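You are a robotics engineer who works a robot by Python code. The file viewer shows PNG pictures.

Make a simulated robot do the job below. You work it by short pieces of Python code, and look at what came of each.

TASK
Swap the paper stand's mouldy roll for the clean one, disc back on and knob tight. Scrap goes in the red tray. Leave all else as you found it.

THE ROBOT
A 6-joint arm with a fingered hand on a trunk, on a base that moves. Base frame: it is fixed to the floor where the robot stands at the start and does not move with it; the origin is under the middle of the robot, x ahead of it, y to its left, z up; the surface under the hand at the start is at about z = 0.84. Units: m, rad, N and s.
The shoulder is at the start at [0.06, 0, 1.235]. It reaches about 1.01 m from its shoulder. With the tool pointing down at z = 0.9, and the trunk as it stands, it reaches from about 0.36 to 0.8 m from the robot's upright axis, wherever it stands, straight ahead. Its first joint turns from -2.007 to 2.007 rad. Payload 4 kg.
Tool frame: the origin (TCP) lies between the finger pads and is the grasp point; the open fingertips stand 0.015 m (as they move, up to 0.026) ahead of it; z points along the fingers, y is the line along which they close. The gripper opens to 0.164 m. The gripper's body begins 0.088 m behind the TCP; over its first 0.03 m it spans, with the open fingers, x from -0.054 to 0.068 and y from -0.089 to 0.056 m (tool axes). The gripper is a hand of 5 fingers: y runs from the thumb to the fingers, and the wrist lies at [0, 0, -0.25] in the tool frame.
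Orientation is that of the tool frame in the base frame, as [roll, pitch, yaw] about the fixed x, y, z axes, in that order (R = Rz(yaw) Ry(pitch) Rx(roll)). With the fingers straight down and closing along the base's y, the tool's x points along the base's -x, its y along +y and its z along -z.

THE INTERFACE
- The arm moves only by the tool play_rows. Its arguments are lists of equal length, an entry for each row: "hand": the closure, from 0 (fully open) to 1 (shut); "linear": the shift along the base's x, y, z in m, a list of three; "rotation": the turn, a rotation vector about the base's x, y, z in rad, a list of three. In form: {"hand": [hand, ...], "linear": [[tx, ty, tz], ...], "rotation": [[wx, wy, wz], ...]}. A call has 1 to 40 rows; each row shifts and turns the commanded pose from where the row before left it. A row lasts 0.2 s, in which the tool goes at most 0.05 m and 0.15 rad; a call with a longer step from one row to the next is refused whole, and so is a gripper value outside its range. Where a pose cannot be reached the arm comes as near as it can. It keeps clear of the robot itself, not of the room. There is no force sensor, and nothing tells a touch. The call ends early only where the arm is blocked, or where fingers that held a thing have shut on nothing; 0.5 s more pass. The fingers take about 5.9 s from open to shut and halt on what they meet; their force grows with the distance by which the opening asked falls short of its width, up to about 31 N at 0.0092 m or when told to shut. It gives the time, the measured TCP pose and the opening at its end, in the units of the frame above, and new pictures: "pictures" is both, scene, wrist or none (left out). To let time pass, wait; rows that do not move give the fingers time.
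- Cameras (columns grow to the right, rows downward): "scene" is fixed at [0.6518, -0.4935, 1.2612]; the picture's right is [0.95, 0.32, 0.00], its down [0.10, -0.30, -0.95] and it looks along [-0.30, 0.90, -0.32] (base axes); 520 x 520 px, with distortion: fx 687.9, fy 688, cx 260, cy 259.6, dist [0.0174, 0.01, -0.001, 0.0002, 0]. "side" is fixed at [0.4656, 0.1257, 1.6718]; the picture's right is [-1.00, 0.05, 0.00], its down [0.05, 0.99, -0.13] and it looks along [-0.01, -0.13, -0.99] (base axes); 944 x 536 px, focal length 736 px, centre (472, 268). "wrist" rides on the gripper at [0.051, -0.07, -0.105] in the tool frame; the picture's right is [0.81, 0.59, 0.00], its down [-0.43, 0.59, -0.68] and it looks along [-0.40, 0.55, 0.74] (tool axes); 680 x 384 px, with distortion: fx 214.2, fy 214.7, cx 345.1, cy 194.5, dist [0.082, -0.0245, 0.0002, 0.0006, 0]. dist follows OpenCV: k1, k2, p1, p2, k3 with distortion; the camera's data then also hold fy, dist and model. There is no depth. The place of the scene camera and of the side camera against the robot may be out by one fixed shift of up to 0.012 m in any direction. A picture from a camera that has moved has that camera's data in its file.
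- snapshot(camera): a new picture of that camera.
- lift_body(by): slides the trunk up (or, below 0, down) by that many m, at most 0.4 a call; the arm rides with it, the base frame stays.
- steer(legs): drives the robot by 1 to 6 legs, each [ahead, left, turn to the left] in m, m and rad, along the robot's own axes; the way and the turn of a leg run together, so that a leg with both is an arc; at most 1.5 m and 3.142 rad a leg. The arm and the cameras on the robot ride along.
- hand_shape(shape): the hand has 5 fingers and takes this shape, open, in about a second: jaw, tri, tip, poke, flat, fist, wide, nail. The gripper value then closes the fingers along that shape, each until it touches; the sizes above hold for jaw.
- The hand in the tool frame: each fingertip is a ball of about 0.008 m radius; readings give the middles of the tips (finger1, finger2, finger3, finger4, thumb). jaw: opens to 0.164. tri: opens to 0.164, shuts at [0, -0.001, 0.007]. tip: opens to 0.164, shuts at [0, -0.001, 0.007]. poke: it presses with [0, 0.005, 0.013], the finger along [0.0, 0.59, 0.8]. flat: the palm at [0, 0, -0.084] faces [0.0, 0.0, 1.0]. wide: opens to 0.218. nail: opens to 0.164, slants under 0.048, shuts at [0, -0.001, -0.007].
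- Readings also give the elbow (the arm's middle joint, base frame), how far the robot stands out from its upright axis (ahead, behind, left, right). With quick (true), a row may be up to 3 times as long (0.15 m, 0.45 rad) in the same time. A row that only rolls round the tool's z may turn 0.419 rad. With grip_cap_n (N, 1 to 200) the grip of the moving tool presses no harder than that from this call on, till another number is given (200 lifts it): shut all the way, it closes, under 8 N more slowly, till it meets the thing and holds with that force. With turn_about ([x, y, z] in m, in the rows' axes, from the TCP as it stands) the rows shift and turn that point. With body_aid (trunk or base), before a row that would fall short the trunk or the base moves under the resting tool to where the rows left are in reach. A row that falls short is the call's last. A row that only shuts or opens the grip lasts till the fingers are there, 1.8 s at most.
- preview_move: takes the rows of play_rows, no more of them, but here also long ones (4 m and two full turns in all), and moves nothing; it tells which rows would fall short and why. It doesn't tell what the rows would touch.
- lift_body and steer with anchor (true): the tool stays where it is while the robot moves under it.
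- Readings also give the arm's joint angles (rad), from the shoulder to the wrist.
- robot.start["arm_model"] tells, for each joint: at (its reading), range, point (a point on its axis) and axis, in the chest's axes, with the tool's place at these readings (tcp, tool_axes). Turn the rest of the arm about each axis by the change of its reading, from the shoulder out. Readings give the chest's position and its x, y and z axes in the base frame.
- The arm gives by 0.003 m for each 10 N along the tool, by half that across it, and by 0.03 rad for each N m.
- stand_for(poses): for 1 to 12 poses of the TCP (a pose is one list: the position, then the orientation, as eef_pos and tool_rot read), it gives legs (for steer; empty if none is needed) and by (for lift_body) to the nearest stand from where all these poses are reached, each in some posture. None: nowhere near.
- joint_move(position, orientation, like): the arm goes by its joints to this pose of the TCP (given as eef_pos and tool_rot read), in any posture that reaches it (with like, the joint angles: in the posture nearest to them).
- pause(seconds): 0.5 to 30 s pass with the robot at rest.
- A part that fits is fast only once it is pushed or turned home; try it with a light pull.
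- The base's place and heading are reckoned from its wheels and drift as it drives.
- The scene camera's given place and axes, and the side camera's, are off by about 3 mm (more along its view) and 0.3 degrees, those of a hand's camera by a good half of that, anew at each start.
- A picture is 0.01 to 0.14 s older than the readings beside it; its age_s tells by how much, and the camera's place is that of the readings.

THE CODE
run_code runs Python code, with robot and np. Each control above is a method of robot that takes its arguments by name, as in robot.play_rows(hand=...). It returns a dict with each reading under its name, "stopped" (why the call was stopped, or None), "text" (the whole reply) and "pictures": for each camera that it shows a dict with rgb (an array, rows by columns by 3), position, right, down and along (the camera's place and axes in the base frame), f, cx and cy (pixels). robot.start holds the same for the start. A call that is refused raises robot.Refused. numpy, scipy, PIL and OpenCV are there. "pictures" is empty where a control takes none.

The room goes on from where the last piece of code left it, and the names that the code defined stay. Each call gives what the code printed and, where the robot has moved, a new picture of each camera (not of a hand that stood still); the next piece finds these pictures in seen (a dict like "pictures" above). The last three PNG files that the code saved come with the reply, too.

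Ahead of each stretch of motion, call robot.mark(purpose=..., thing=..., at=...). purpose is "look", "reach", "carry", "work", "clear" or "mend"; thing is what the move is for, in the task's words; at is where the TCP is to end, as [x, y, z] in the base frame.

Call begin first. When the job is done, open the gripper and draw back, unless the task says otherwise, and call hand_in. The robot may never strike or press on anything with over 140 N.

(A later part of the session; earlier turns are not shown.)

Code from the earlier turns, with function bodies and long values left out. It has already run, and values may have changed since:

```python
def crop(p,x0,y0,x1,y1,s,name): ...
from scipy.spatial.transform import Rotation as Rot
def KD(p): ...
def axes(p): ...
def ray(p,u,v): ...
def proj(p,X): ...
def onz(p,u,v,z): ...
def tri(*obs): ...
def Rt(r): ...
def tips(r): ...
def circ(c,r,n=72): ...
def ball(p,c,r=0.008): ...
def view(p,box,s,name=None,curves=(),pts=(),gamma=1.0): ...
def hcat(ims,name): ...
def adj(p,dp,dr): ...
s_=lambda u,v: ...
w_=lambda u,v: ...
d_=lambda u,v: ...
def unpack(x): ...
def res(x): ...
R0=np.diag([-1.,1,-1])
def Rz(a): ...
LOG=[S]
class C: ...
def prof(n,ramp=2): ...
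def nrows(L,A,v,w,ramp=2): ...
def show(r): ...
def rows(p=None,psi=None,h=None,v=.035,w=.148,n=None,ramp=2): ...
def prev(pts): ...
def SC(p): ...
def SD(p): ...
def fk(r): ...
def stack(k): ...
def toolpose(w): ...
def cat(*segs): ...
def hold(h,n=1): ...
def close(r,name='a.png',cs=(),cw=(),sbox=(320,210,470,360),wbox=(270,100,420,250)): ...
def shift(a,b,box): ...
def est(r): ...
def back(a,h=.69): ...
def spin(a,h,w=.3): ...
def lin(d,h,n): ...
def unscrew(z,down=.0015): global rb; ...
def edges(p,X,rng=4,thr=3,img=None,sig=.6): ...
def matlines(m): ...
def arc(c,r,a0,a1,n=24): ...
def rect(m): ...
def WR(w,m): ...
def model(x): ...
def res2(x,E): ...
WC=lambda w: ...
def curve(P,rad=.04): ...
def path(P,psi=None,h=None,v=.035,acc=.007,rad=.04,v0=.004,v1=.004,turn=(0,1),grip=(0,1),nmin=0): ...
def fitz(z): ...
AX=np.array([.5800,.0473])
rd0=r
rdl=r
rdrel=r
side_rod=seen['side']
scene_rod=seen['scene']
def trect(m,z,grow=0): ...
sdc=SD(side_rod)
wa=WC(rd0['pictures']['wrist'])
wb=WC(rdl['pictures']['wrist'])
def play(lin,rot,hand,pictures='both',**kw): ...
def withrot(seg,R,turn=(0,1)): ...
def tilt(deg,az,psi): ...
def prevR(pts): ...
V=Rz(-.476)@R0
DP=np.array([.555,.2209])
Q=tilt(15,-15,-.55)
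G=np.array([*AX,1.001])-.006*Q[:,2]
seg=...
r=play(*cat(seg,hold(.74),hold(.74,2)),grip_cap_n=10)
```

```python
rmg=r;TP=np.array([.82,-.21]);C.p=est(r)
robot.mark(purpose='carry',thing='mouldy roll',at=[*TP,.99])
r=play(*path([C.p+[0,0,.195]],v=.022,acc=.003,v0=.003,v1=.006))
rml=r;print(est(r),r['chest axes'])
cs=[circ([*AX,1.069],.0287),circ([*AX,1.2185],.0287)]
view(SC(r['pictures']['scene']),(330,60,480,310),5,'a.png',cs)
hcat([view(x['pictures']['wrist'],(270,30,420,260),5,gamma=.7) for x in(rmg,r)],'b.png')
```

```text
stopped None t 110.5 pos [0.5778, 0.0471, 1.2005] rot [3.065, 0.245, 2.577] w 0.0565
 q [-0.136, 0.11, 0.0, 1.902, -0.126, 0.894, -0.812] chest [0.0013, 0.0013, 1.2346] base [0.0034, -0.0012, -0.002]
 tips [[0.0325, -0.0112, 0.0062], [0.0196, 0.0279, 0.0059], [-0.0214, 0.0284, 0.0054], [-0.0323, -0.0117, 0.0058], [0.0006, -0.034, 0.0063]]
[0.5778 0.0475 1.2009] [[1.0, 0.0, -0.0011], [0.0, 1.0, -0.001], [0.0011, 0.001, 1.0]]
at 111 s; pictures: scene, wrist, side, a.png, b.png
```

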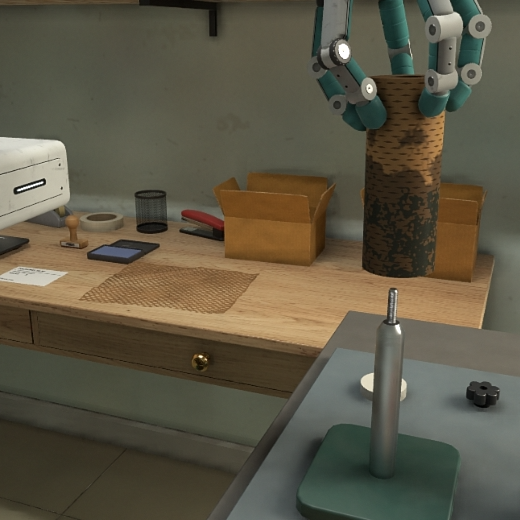

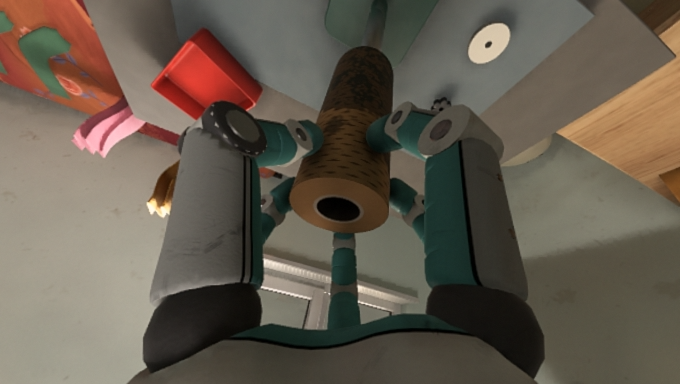

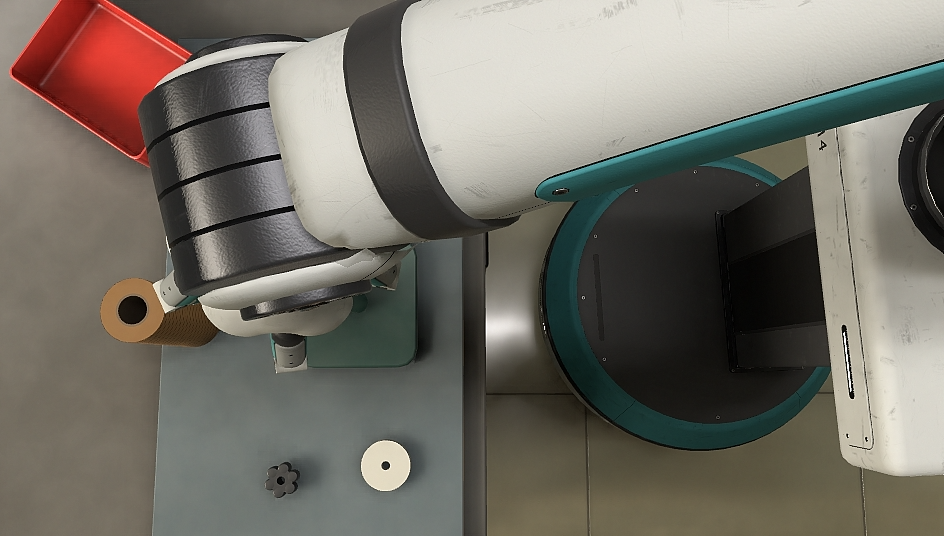

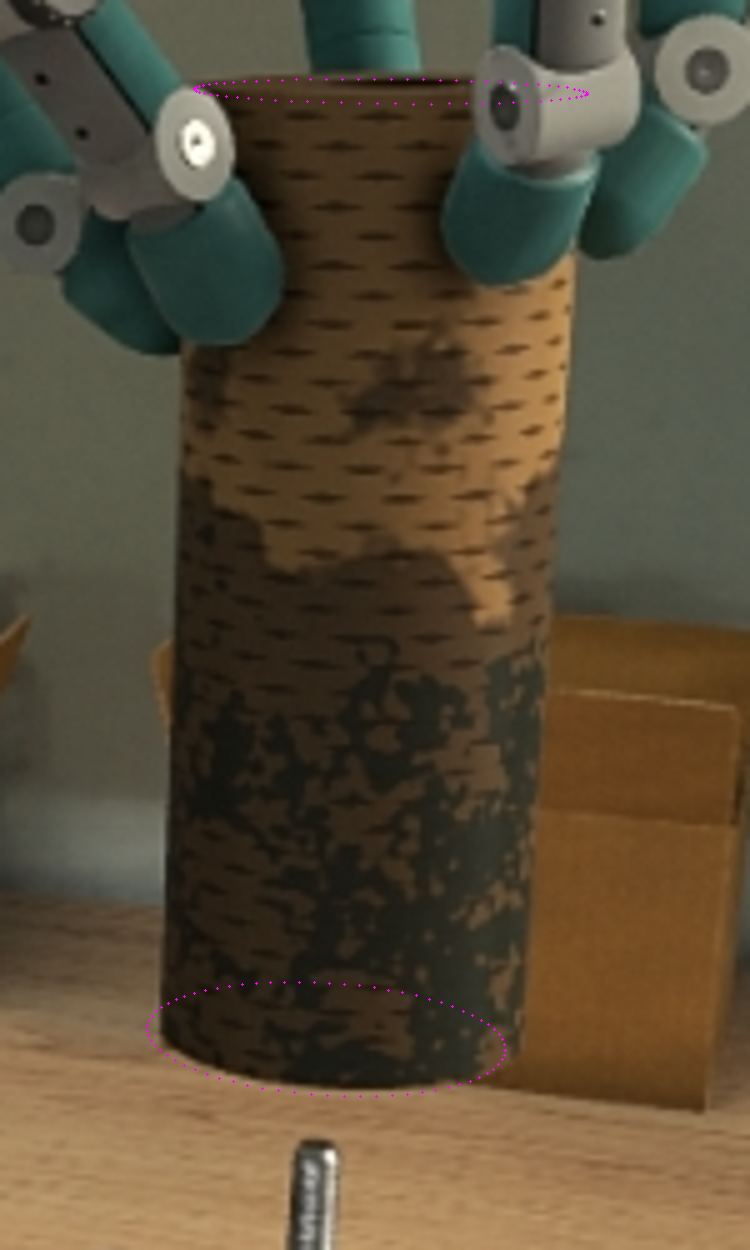

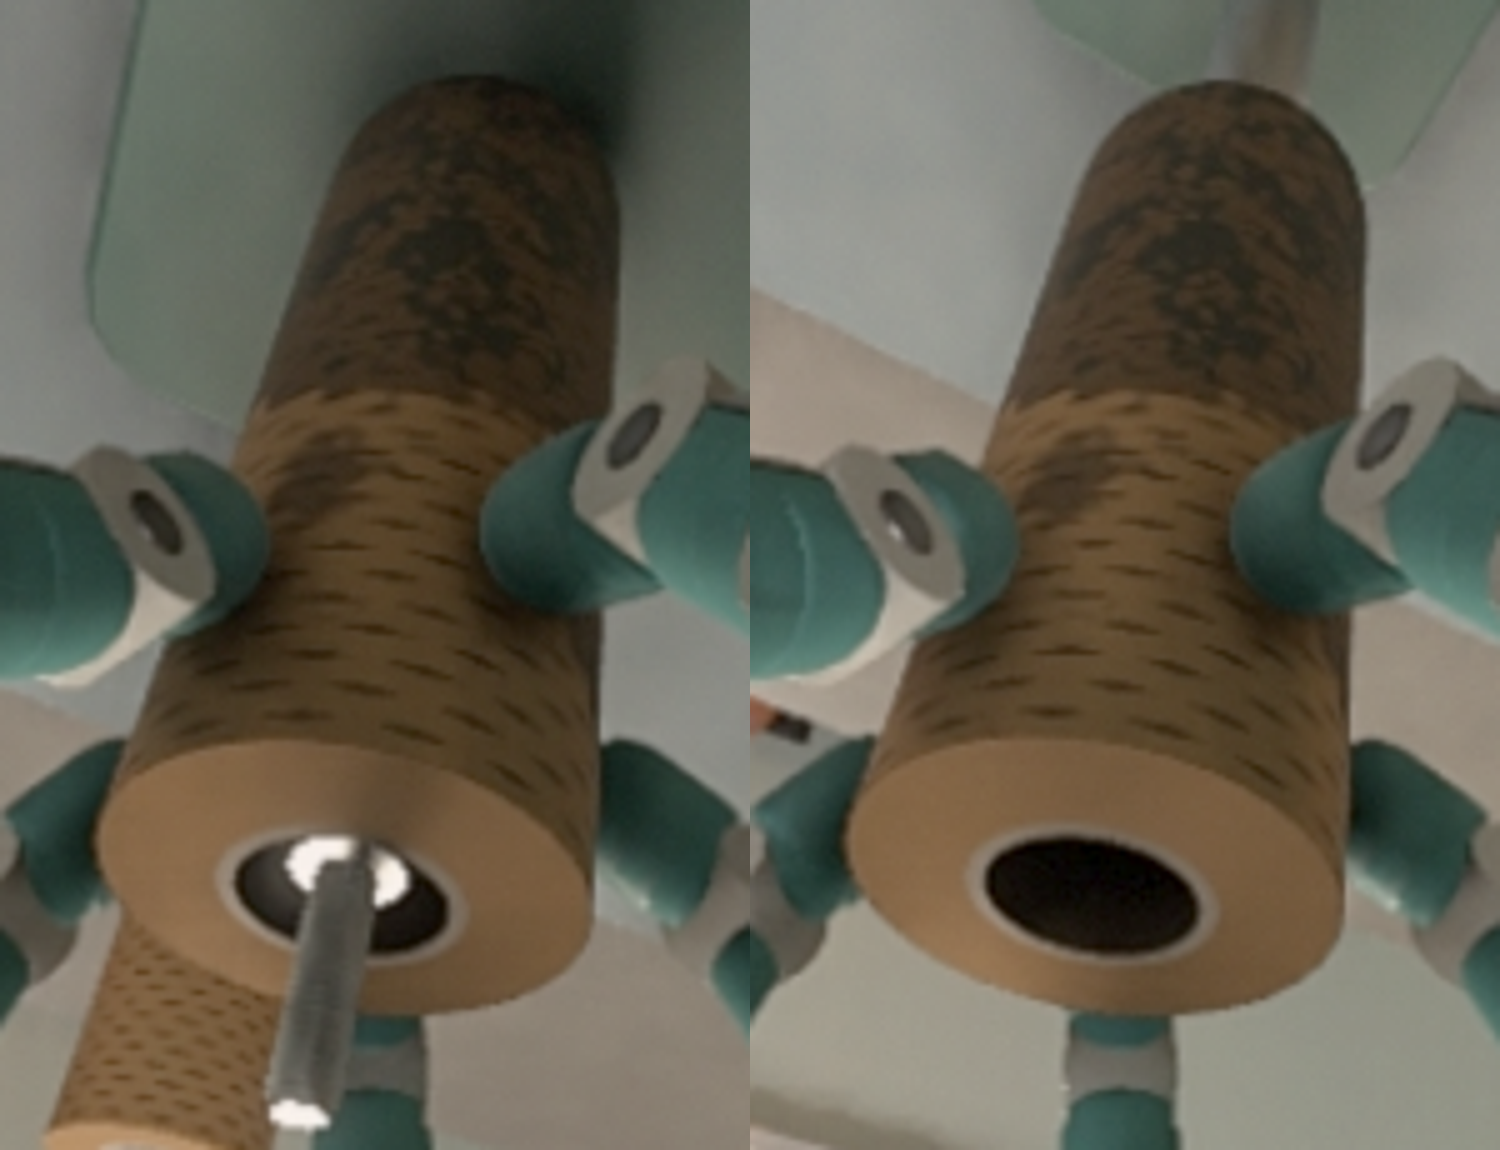

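```python
scene_bare=seen['scene']
def pv(seg):
    t=robot.preview_move(hand=[float(h) for h in seg[2]],linear=np.array(seg[0]).tolist(),rotation=np.array(seg[1]).tolist())['text'].split('\n')[0];print(len(seg[2]),t);return t.startswith('every')
C.p=est(r)
seg=withrot(path([(.64,-.02,1.203),(.818,-.21,1.10),(.818,-.21,.988)],rad=[.045,.05],acc=.004,v1=.001),tilt(14,-15,-.55))
if pv(seg):
    r=play(*seg);rms=r;print(est(r),r['chest axes'])
    hcat([view(x['pictures']['wrist'],(270,30,420,260),5,gamma=.7) for x in(rml,r)],'b.png')
    print(shift(rml['pictures']['wrist'],r['pictures']['wrist'],(305,185,375,228)))
```

```text
22 every row is in reach
stopped None t 115.2 pos [0.8182, -0.212, 0.9905] rot [3.066, 0.24, 2.576] w 0.0563
 q [0.274, 1.124, 0.0, 0.838, 0.005, 0.927, -1.292] chest [0.0029, -0.0007, 1.2353] base [0.0034, -0.0012, -0.002]
 tips [[0.0325, -0.0112, 0.0062], [0.0197, 0.0271, 0.0057], [-0.0214, 0.0284, 0.0054], [-0.0323, -0.0117, 0.0058], [0.0006, -0.034, 0.0063]]
[ 0.8187 -0.2123  0.991 ] [[1.0, 0.0, -0.0021], [0.0, 1.0, -0.0002], [0.0021, 0.0002, 1.0]]
(array([-0.8296,  0.8745], dtype=float32), 0.924)
at 115 s; pictures: scene, wrist, side, b.png
```

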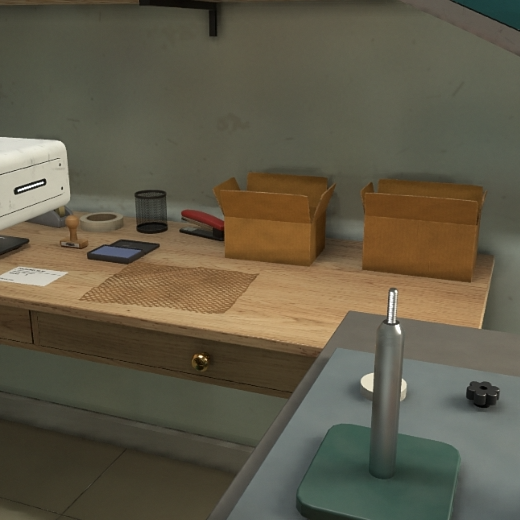

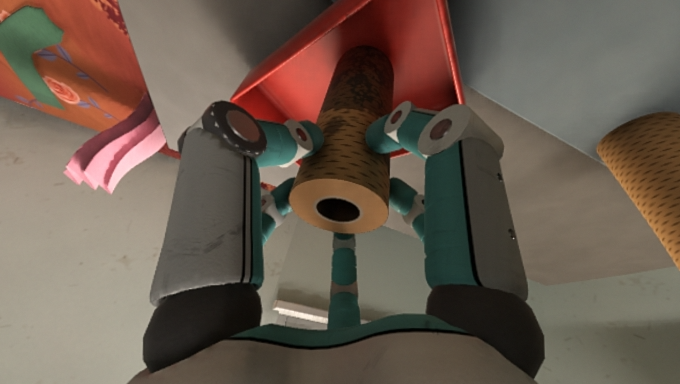

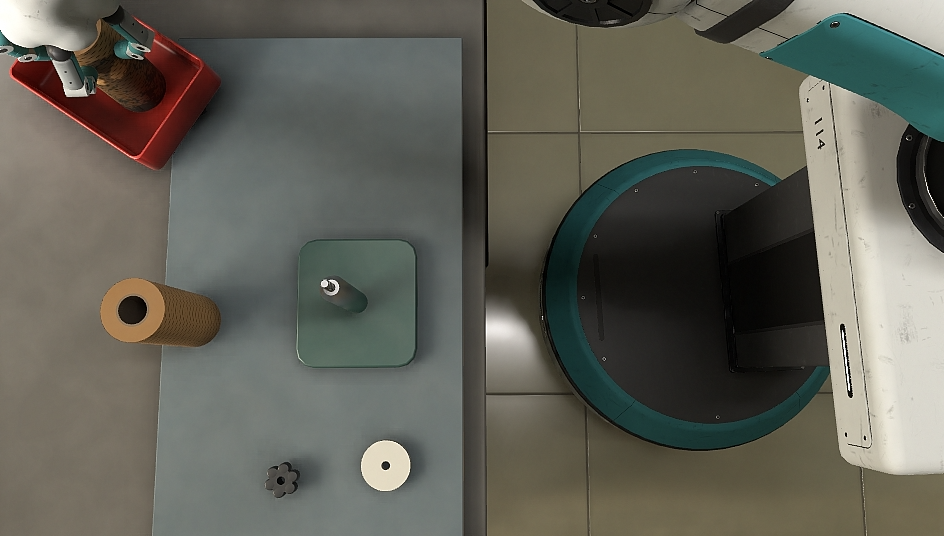

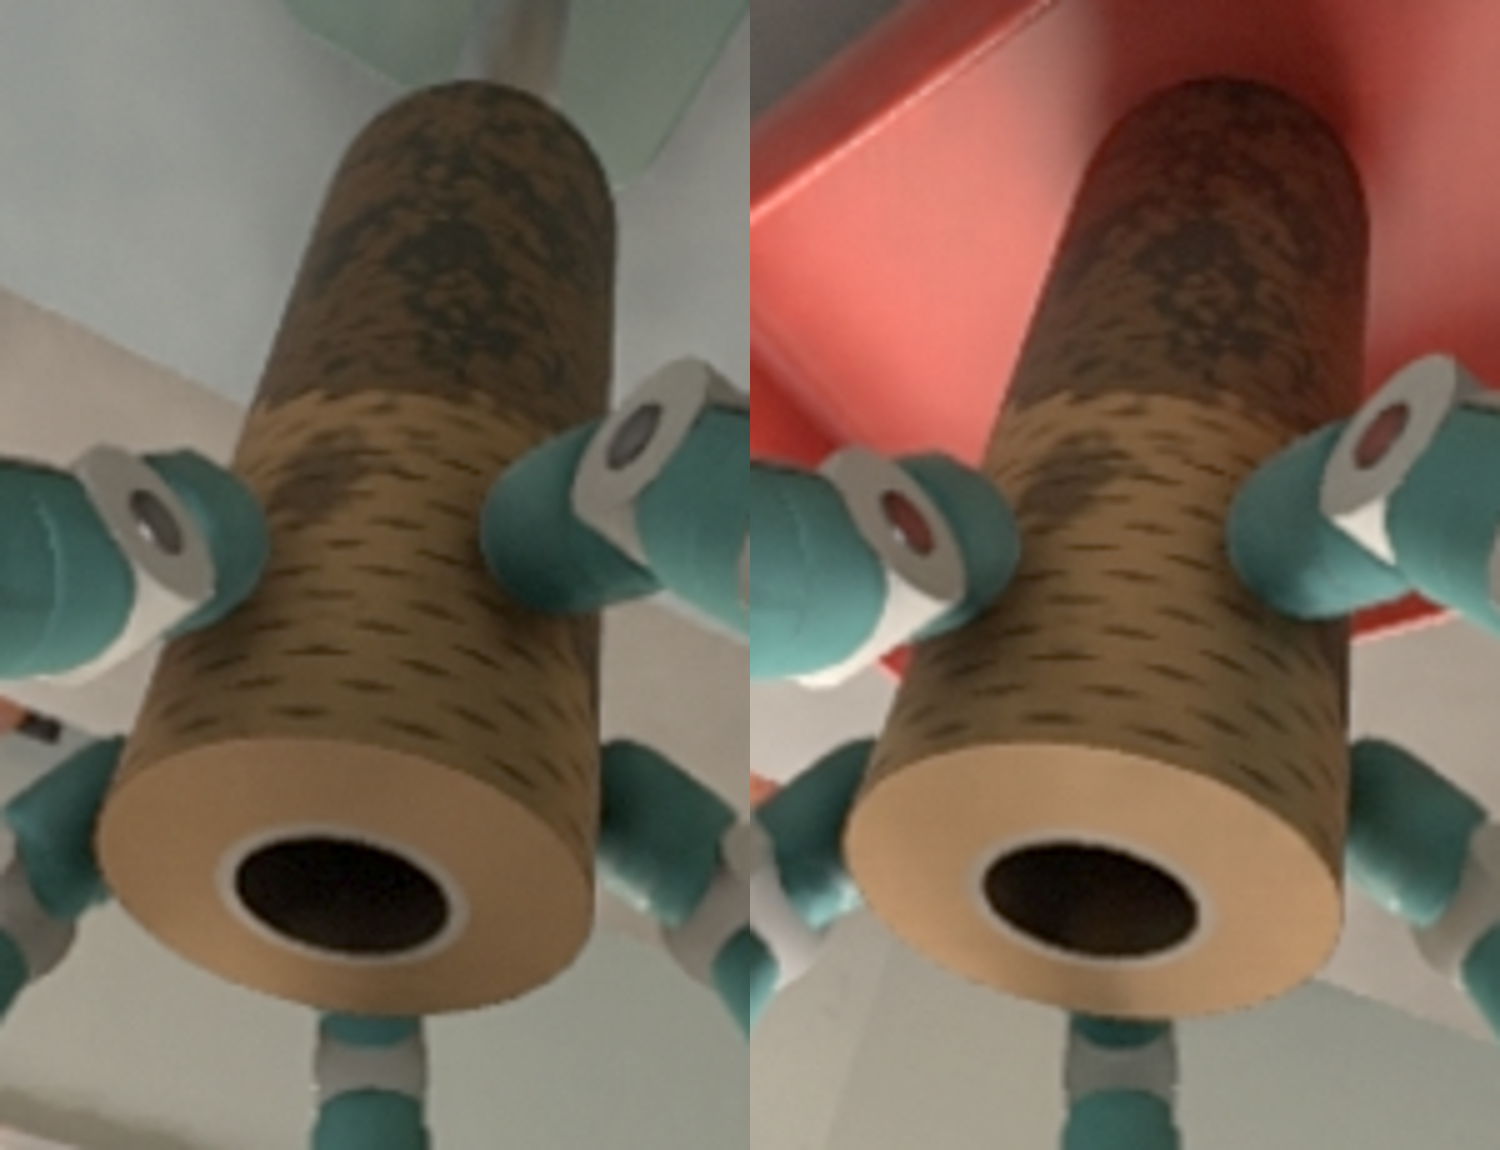

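```python
side_bare=seen['side'];scene_bare=seen['scene']
robot.mark(purpose='clear',thing='mouldy roll',at=[.818,-.212,.99])
r=play(*hold(.5));C.p=est(r)
CP=np.array([.7603,.0562]);V=Rz(-.476)@R0
robot.mark(purpose='reach',thing='clean roll',at=[*CP,.987])
seg=withrot(path([(C.p[0],C.p[1],1.075),(*CP,1.07),(*CP,.987)],h=.5,rad=[.04,.04],acc=.004,v1=.003),V,(.25,.8))
if pv(seg):
    r=play(*seg);print(est(r),r['chest axes'])
    w=WC(r['pictures']['wrist']);view(w,(240,30,450,270),5,'a.png',[circ([*CP,1.0063],.0287),circ([*CP,1.0063],.013),circ([*CP,.857],.0287)],gamma=.7)
```

```text
stopped None t 117.5 pos [0.8189, -0.2115, 0.9871] rot [3.066, 0.238, 2.576] w 0.0832
 q [0.274, 1.127, 0.0, 0.84, 0.005, 0.923, -1.292] chest [0.0033, -0.0008, 1.2352] base [0.0034, -0.0012, -0.002]
 tips [[0.0461, -0.0154, 0.0064], [0.0288, 0.04, 0.0076], [-0.0295, 0.0394, 0.007], [-0.0474, -0.0151, 0.0056], [-0.0002, -0.0485, 0.0062]]
19 every row is in reach
stopped None t 121.8 pos [0.7591, 0.0558, 0.9878] rot [-3.14, -0.001, 2.658] w 0.0832
 q [-0.08, 1.019, 0.0, 1.019, 0.0, 1.101, -1.007] chest [0.003, 0.0011, 1.2346] base [0.0034, -0.0012, -0.002]
 tips [[0.0466, -0.0143, 0.0064], [0.0288, 0.04, 0.0076], [-0.0295, 0.0394, 0.007], [-0.0474, -0.0151, 0.0056], [-0.0002, -0.0485, 0.0062]]
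[0.7594 0.0566 0.9875] [[1.0, 0.0, -0.0024], [0.0, 1.0, -0.0011], [0.0024, 0.0011, 1.0]]
at 122 s; pictures: scene, wrist, side, a.png
```

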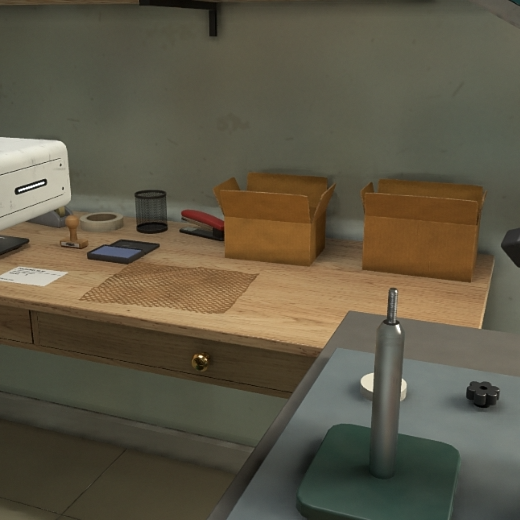

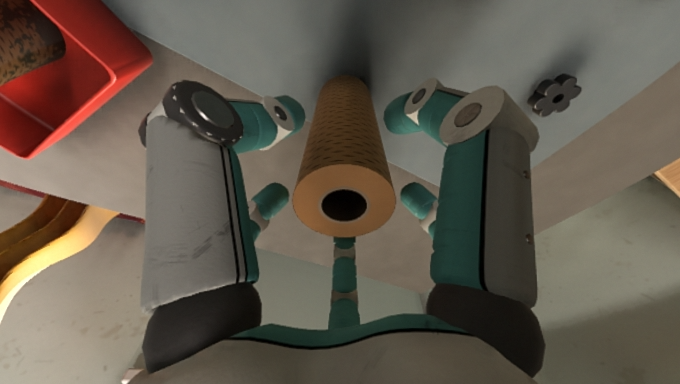

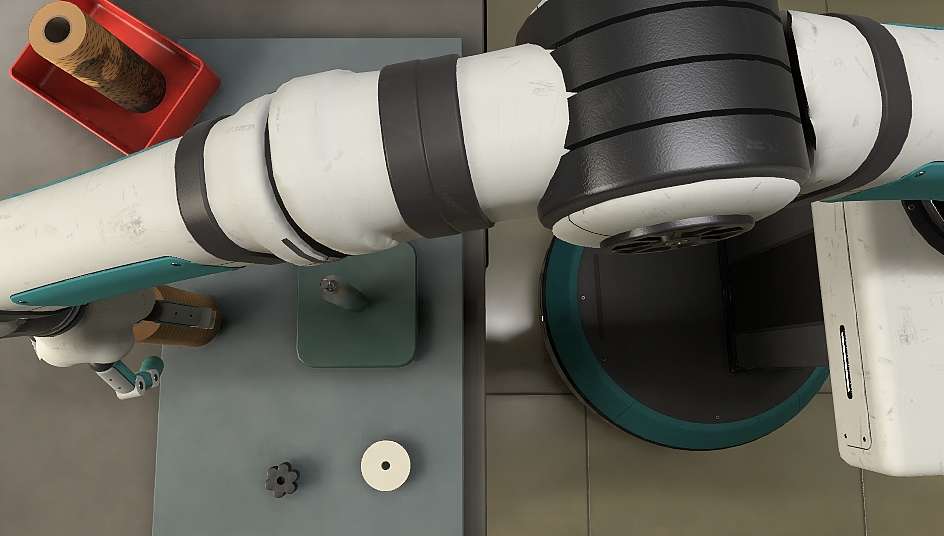

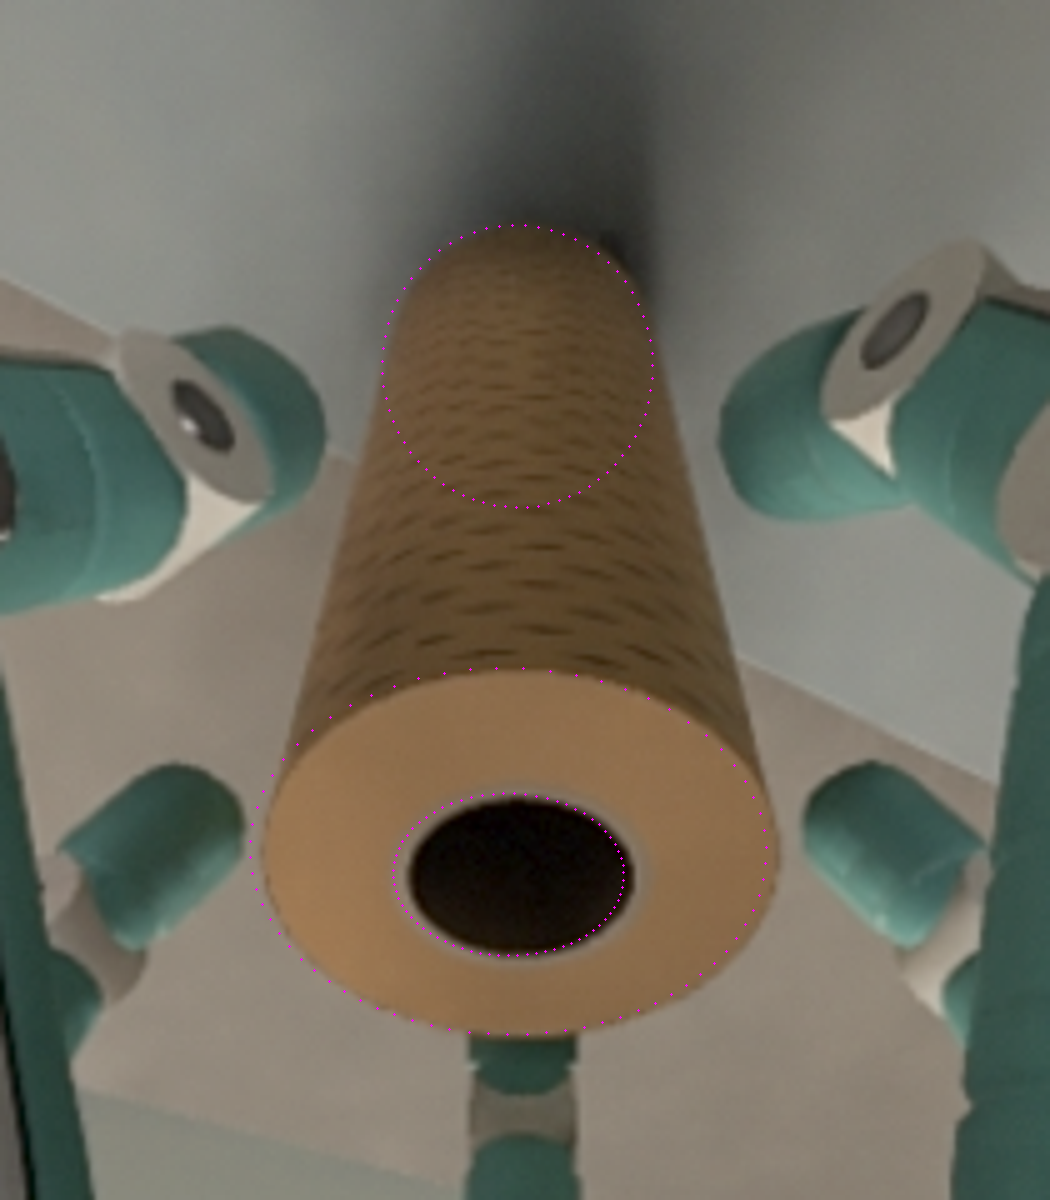

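```python
rc0=r
r=play(*cat(hold(.74),hold(.74,2)),grip_cap_n=10);rcg=r;C.p=est(r)
robot.mark(purpose='carry',thing='clean roll',at=[*AX,1.004])
seg=path([(C.p[0]-.002,C.p[1],1.06),(.665,.052,1.208),(*AX,1.208),(*AX,1.19)],rad=[.035,.04,.009],acc=.004,v1=.003)
if pv(seg):
    r=play(*seg);rch=r;print(est(r),r['chest axes']);zb=est(r)[2]-.1305
    view(SC(r['pictures']['scene']),(330,70,480,350),4,'a.png',[circ([*AX,zb],.0287),circ([*AX,zb+.1493],.0287),circ([*AX,1.05],.003)])
    hcat([view(x['pictures']['wrist'],(280,40,410,260),4,gamma=.7) for x in(rc0,rcg,r)],'b.png')
```

```text
stopped None t 123.9 pos [0.759, 0.0566, 0.9882] rot [-3.14, -0.001, 2.658] w 0.0562
 q [-0.079, 1.019, 0.0, 1.019, 0.0, 1.101, -1.009] chest [0.0031, 0.0011, 1.2346] base [0.0034, -0.0012, -0.002]
 tips [[0.0326, -0.0111, 0.0058], [0.02, 0.0278, 0.0049], [-0.0196, 0.0269, 0.0063], [-0.032, -0.0107, 0.0062], [0.0005, -0.034, 0.0057]]
17 every row is in reach
stopped None t 127.6 pos [0.5801, 0.0477, 1.1896] rot [-3.14, -0.001, 2.658] w 0.0562
 q [-0.087, 0.276, 0.0, 1.698, 0.0, 1.168, -0.998] chest [0.0021, 0.0009, 1.2356] base [0.0034, -0.0012, -0.002]
 tips [[0.0326, -0.0111, 0.0058], [0.02, 0.0278, 0.0049], [-0.0196, 0.0269, 0.0063], [-0.032, -0.0107, 0.0062], [0.0005, -0.034, 0.0057]]
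[0.5802 0.0475 1.1897] [[1.0, 0.0, -0.0016], [0.0, 1.0, -0.001], [0.0016, 0.001, 1.0]]
at 128 s; pictures: scene, wrist, side, a.png, b.png
```

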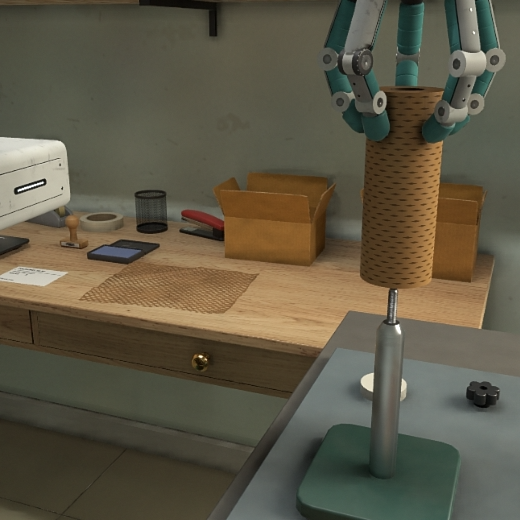

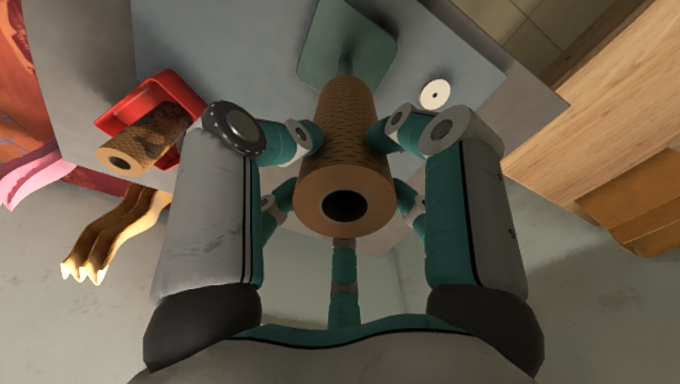

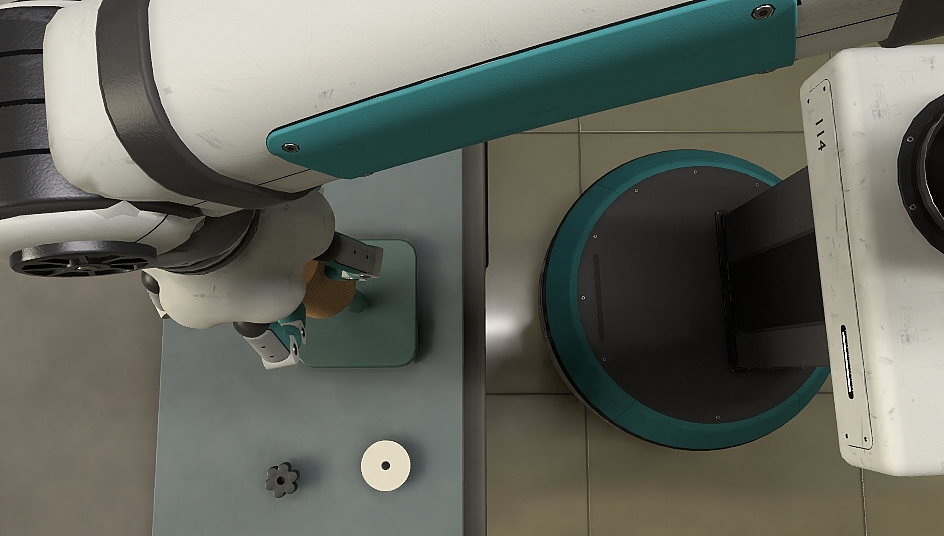

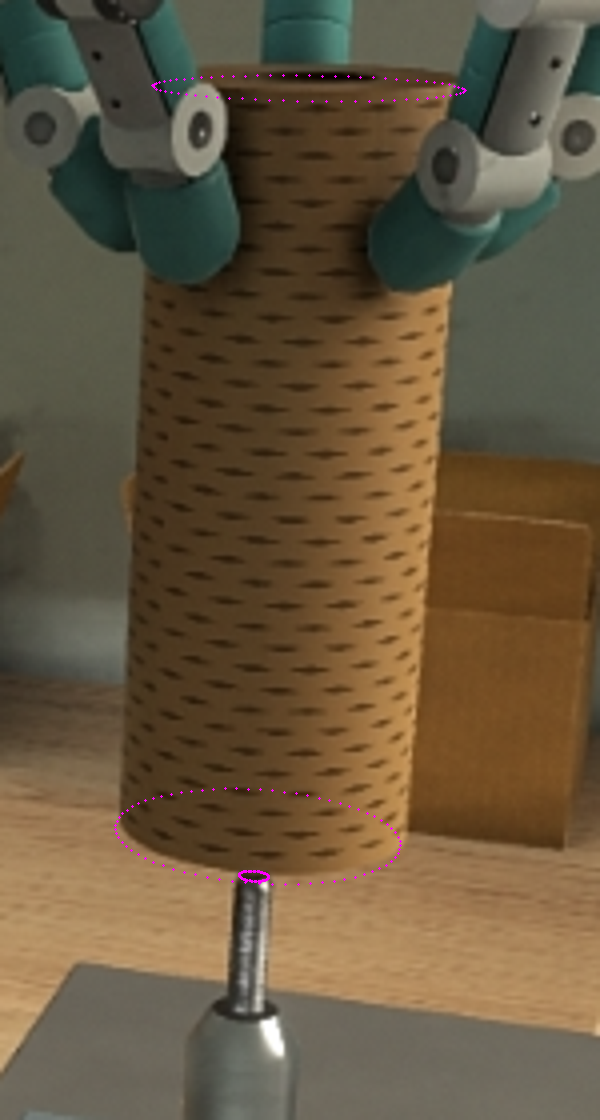

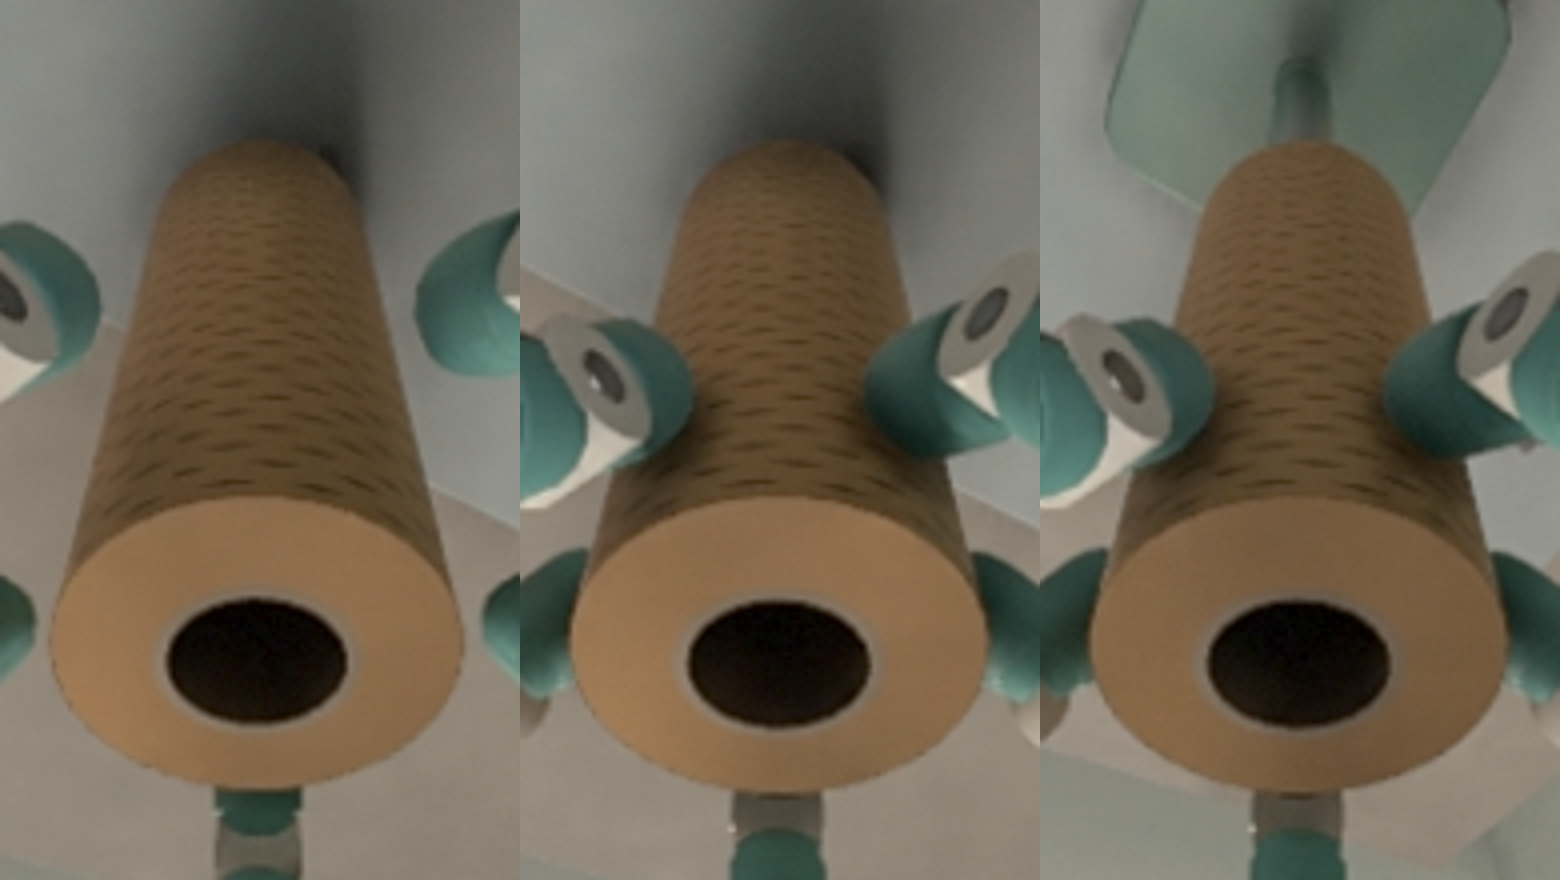

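```python
C.p=est(r)
s1_=path([(.5795,.0465,1.135)],v=.009,acc=.003,v0=.004,v1=.008)
p0=C.p.copy();C.p=p0+s1_[0].sum(0)
s2_=path([(.5797,.0471,1.0035)],v=.018,acc=.003,v0=.009,v1=.001);C.p=p0
r=play(*cat(s1_,s2_));rcs=r;print(est(r),r['chest axes'])
view(SC(r['pictures']['scene']),(300,260,480,520),4,'a.png',[circ([*AX,.874],.0287),circ([*AX,1.0233],.0287),circ([*AX,1.05],.003)])
hcat([view(x['pictures']['wrist'],(280,40,410,270),4,gamma=.7) for x in(rch,r)],'b.png')
```

```text
stopped None t 131.6 pos [0.5793, 0.0466, 1.0027] rot [-3.14, -0.001, 2.658] w 0.057
 q [-0.089, 0.531, 0.0, 1.847, 0.0, 0.763, -0.998] chest [0.0023, 0.0009, 1.2356] base [0.0034, -0.0012, -0.002]
 tips [[0.0333, -0.0098, 0.0065], [0.0202, 0.028, 0.007], [-0.0198, 0.0278, 0.0064], [-0.0325, -0.0097, 0.0061], [0.0004, -0.034, 0.0051]]
[0.5797 0.047  1.0034] [[1.0, 0.0, -0.0018], [0.0, 1.0, -0.0011], [0.0018, 0.0011, 1.0]]
at 132 s; pictures: scene, wrist, side, a.png, b.png
```

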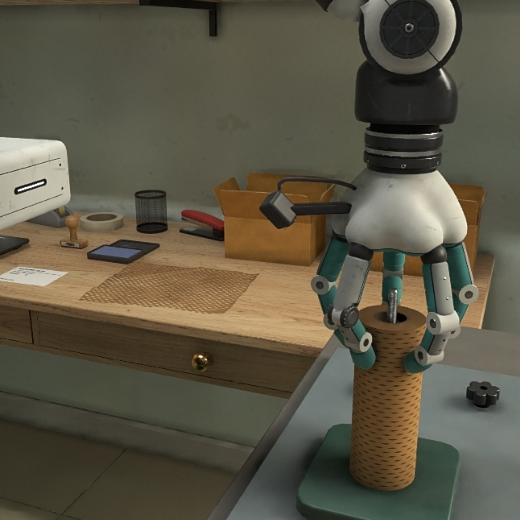

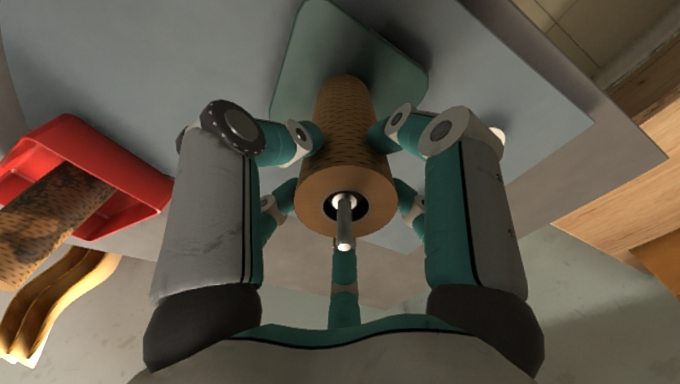

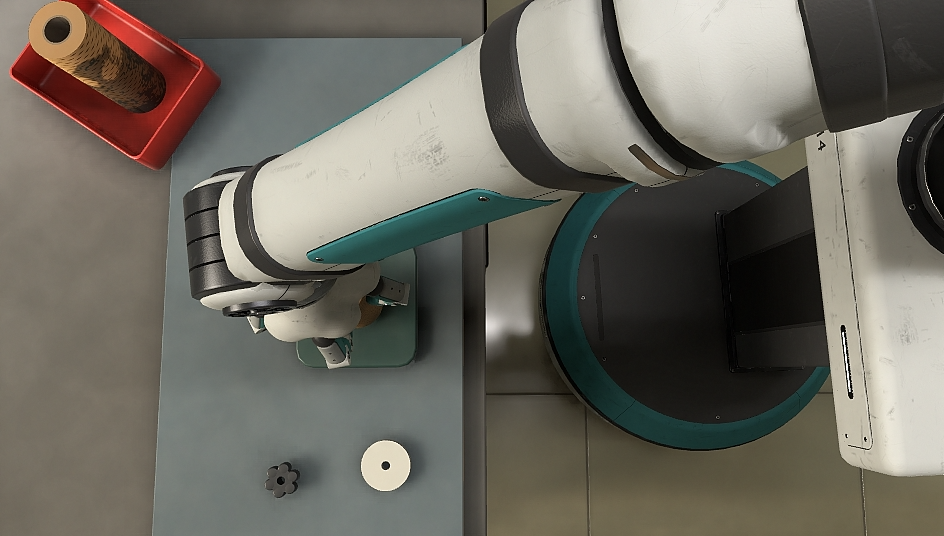

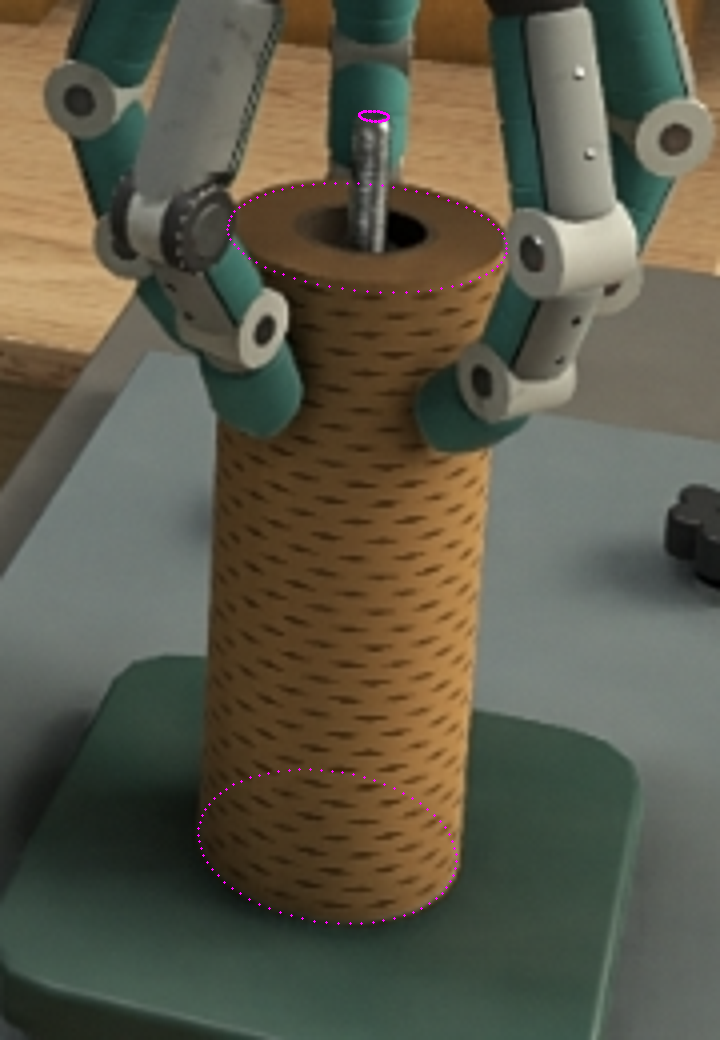

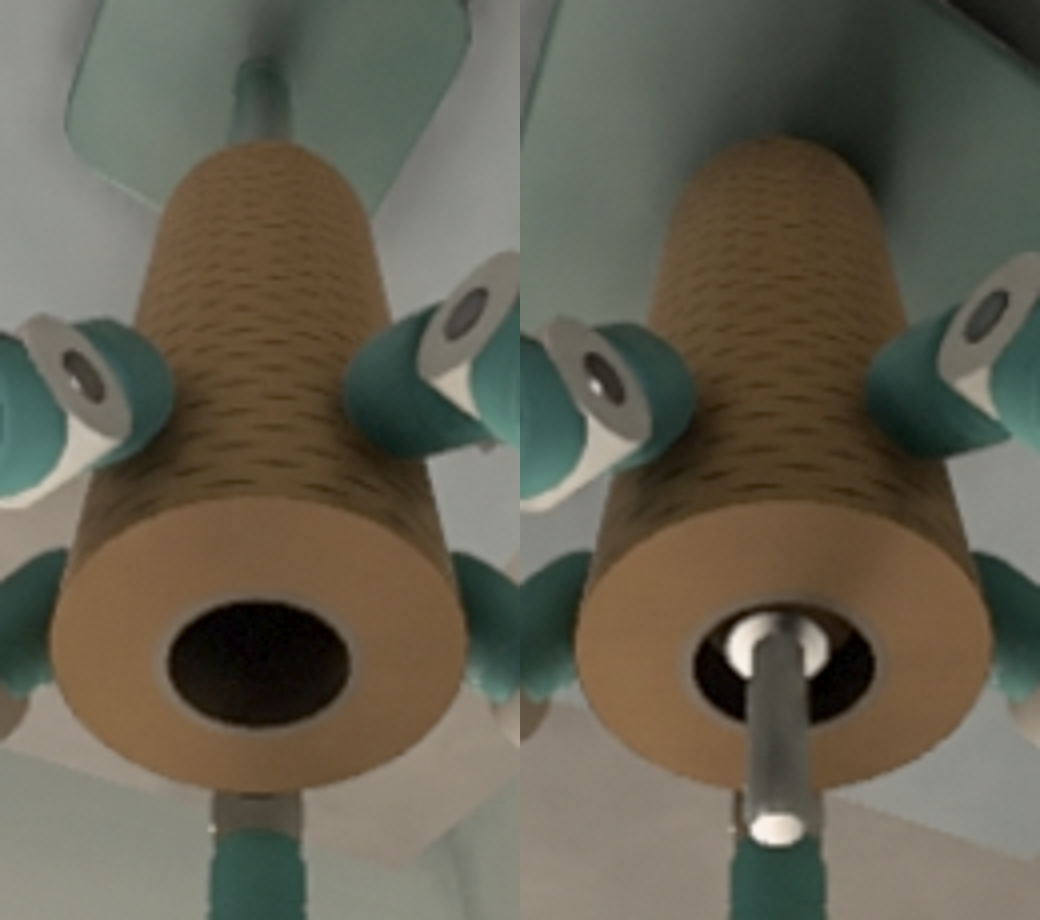

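```python
robot.mark(purpose='clear',thing='clean roll',at=list(C.p))
r=play(*hold(.53));C.p=est(r)
robot.mark(purpose='reach',thing='disc',at=[*DP,.8727])
r=play(*path([(C.p[0],C.p[1],1.10),(*DP,1.05),(*DP,.873)],h=.58,rad=[.025,.085],acc=.004,v1=.002,grip=(.4,.9)))
print(est(r),r['chest axes']);rdp0=r
hcat([view(x['pictures']['wrist'],(280,100,410,240),6,gamma=.7) for x in(rdrel,r)],'b.png')
print(shift(rdrel['pictures']['wrist'],r['pictures']['wrist'],(325,160,365,200)))
```

```text
stopped None t 133.0 pos [0.5807, 0.0468, 1.006] rot [-3.14, -0.001, 2.658] w 0.0781
 q [-0.089, 0.529, 0.0, 1.847, 0.0, 0.764, -0.998] chest [0.0021, 0.0009, 1.2356] base [0.0034, -0.0012, -0.002]
 tips [[0.0436, -0.0138, 0.0061], [0.0269, 0.0371, 0.0074], [-0.0278, 0.0367, 0.0056], [-0.0444, -0.0139, 0.0061], [-0.0005, -0.0457, 0.0061]]
stopped None t 137.5 pos [0.556, 0.2212, 0.8722] rot [3.141, 0.001, 2.658] w 0.0695
 q [-0.417, 0.836, 0.0, 1.737, 0.0, 0.567, -0.668] chest [0.0016, 0.0023, 1.2337] base [0.0034, -0.0012, -0.002]
 tips [[0.0395, -0.0127, 0.006], [0.0267, 0.0351, 0.007], [-0.0246, 0.0353, 0.0061], [-0.0403, -0.0128, 0.0074], [-0.0004, -0.0421, 0.0071]]
[0.5553 0.2212 0.8727] [[1.0, 0.0, -0.0016], [0.0, 1.0, -0.0017], [0.0016, 0.0017, 1.0]]
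(array([0.1104, 1.5036], dtype=float32), 0.944)
at 137 s; pictures: scene, wrist, side, b.png
```

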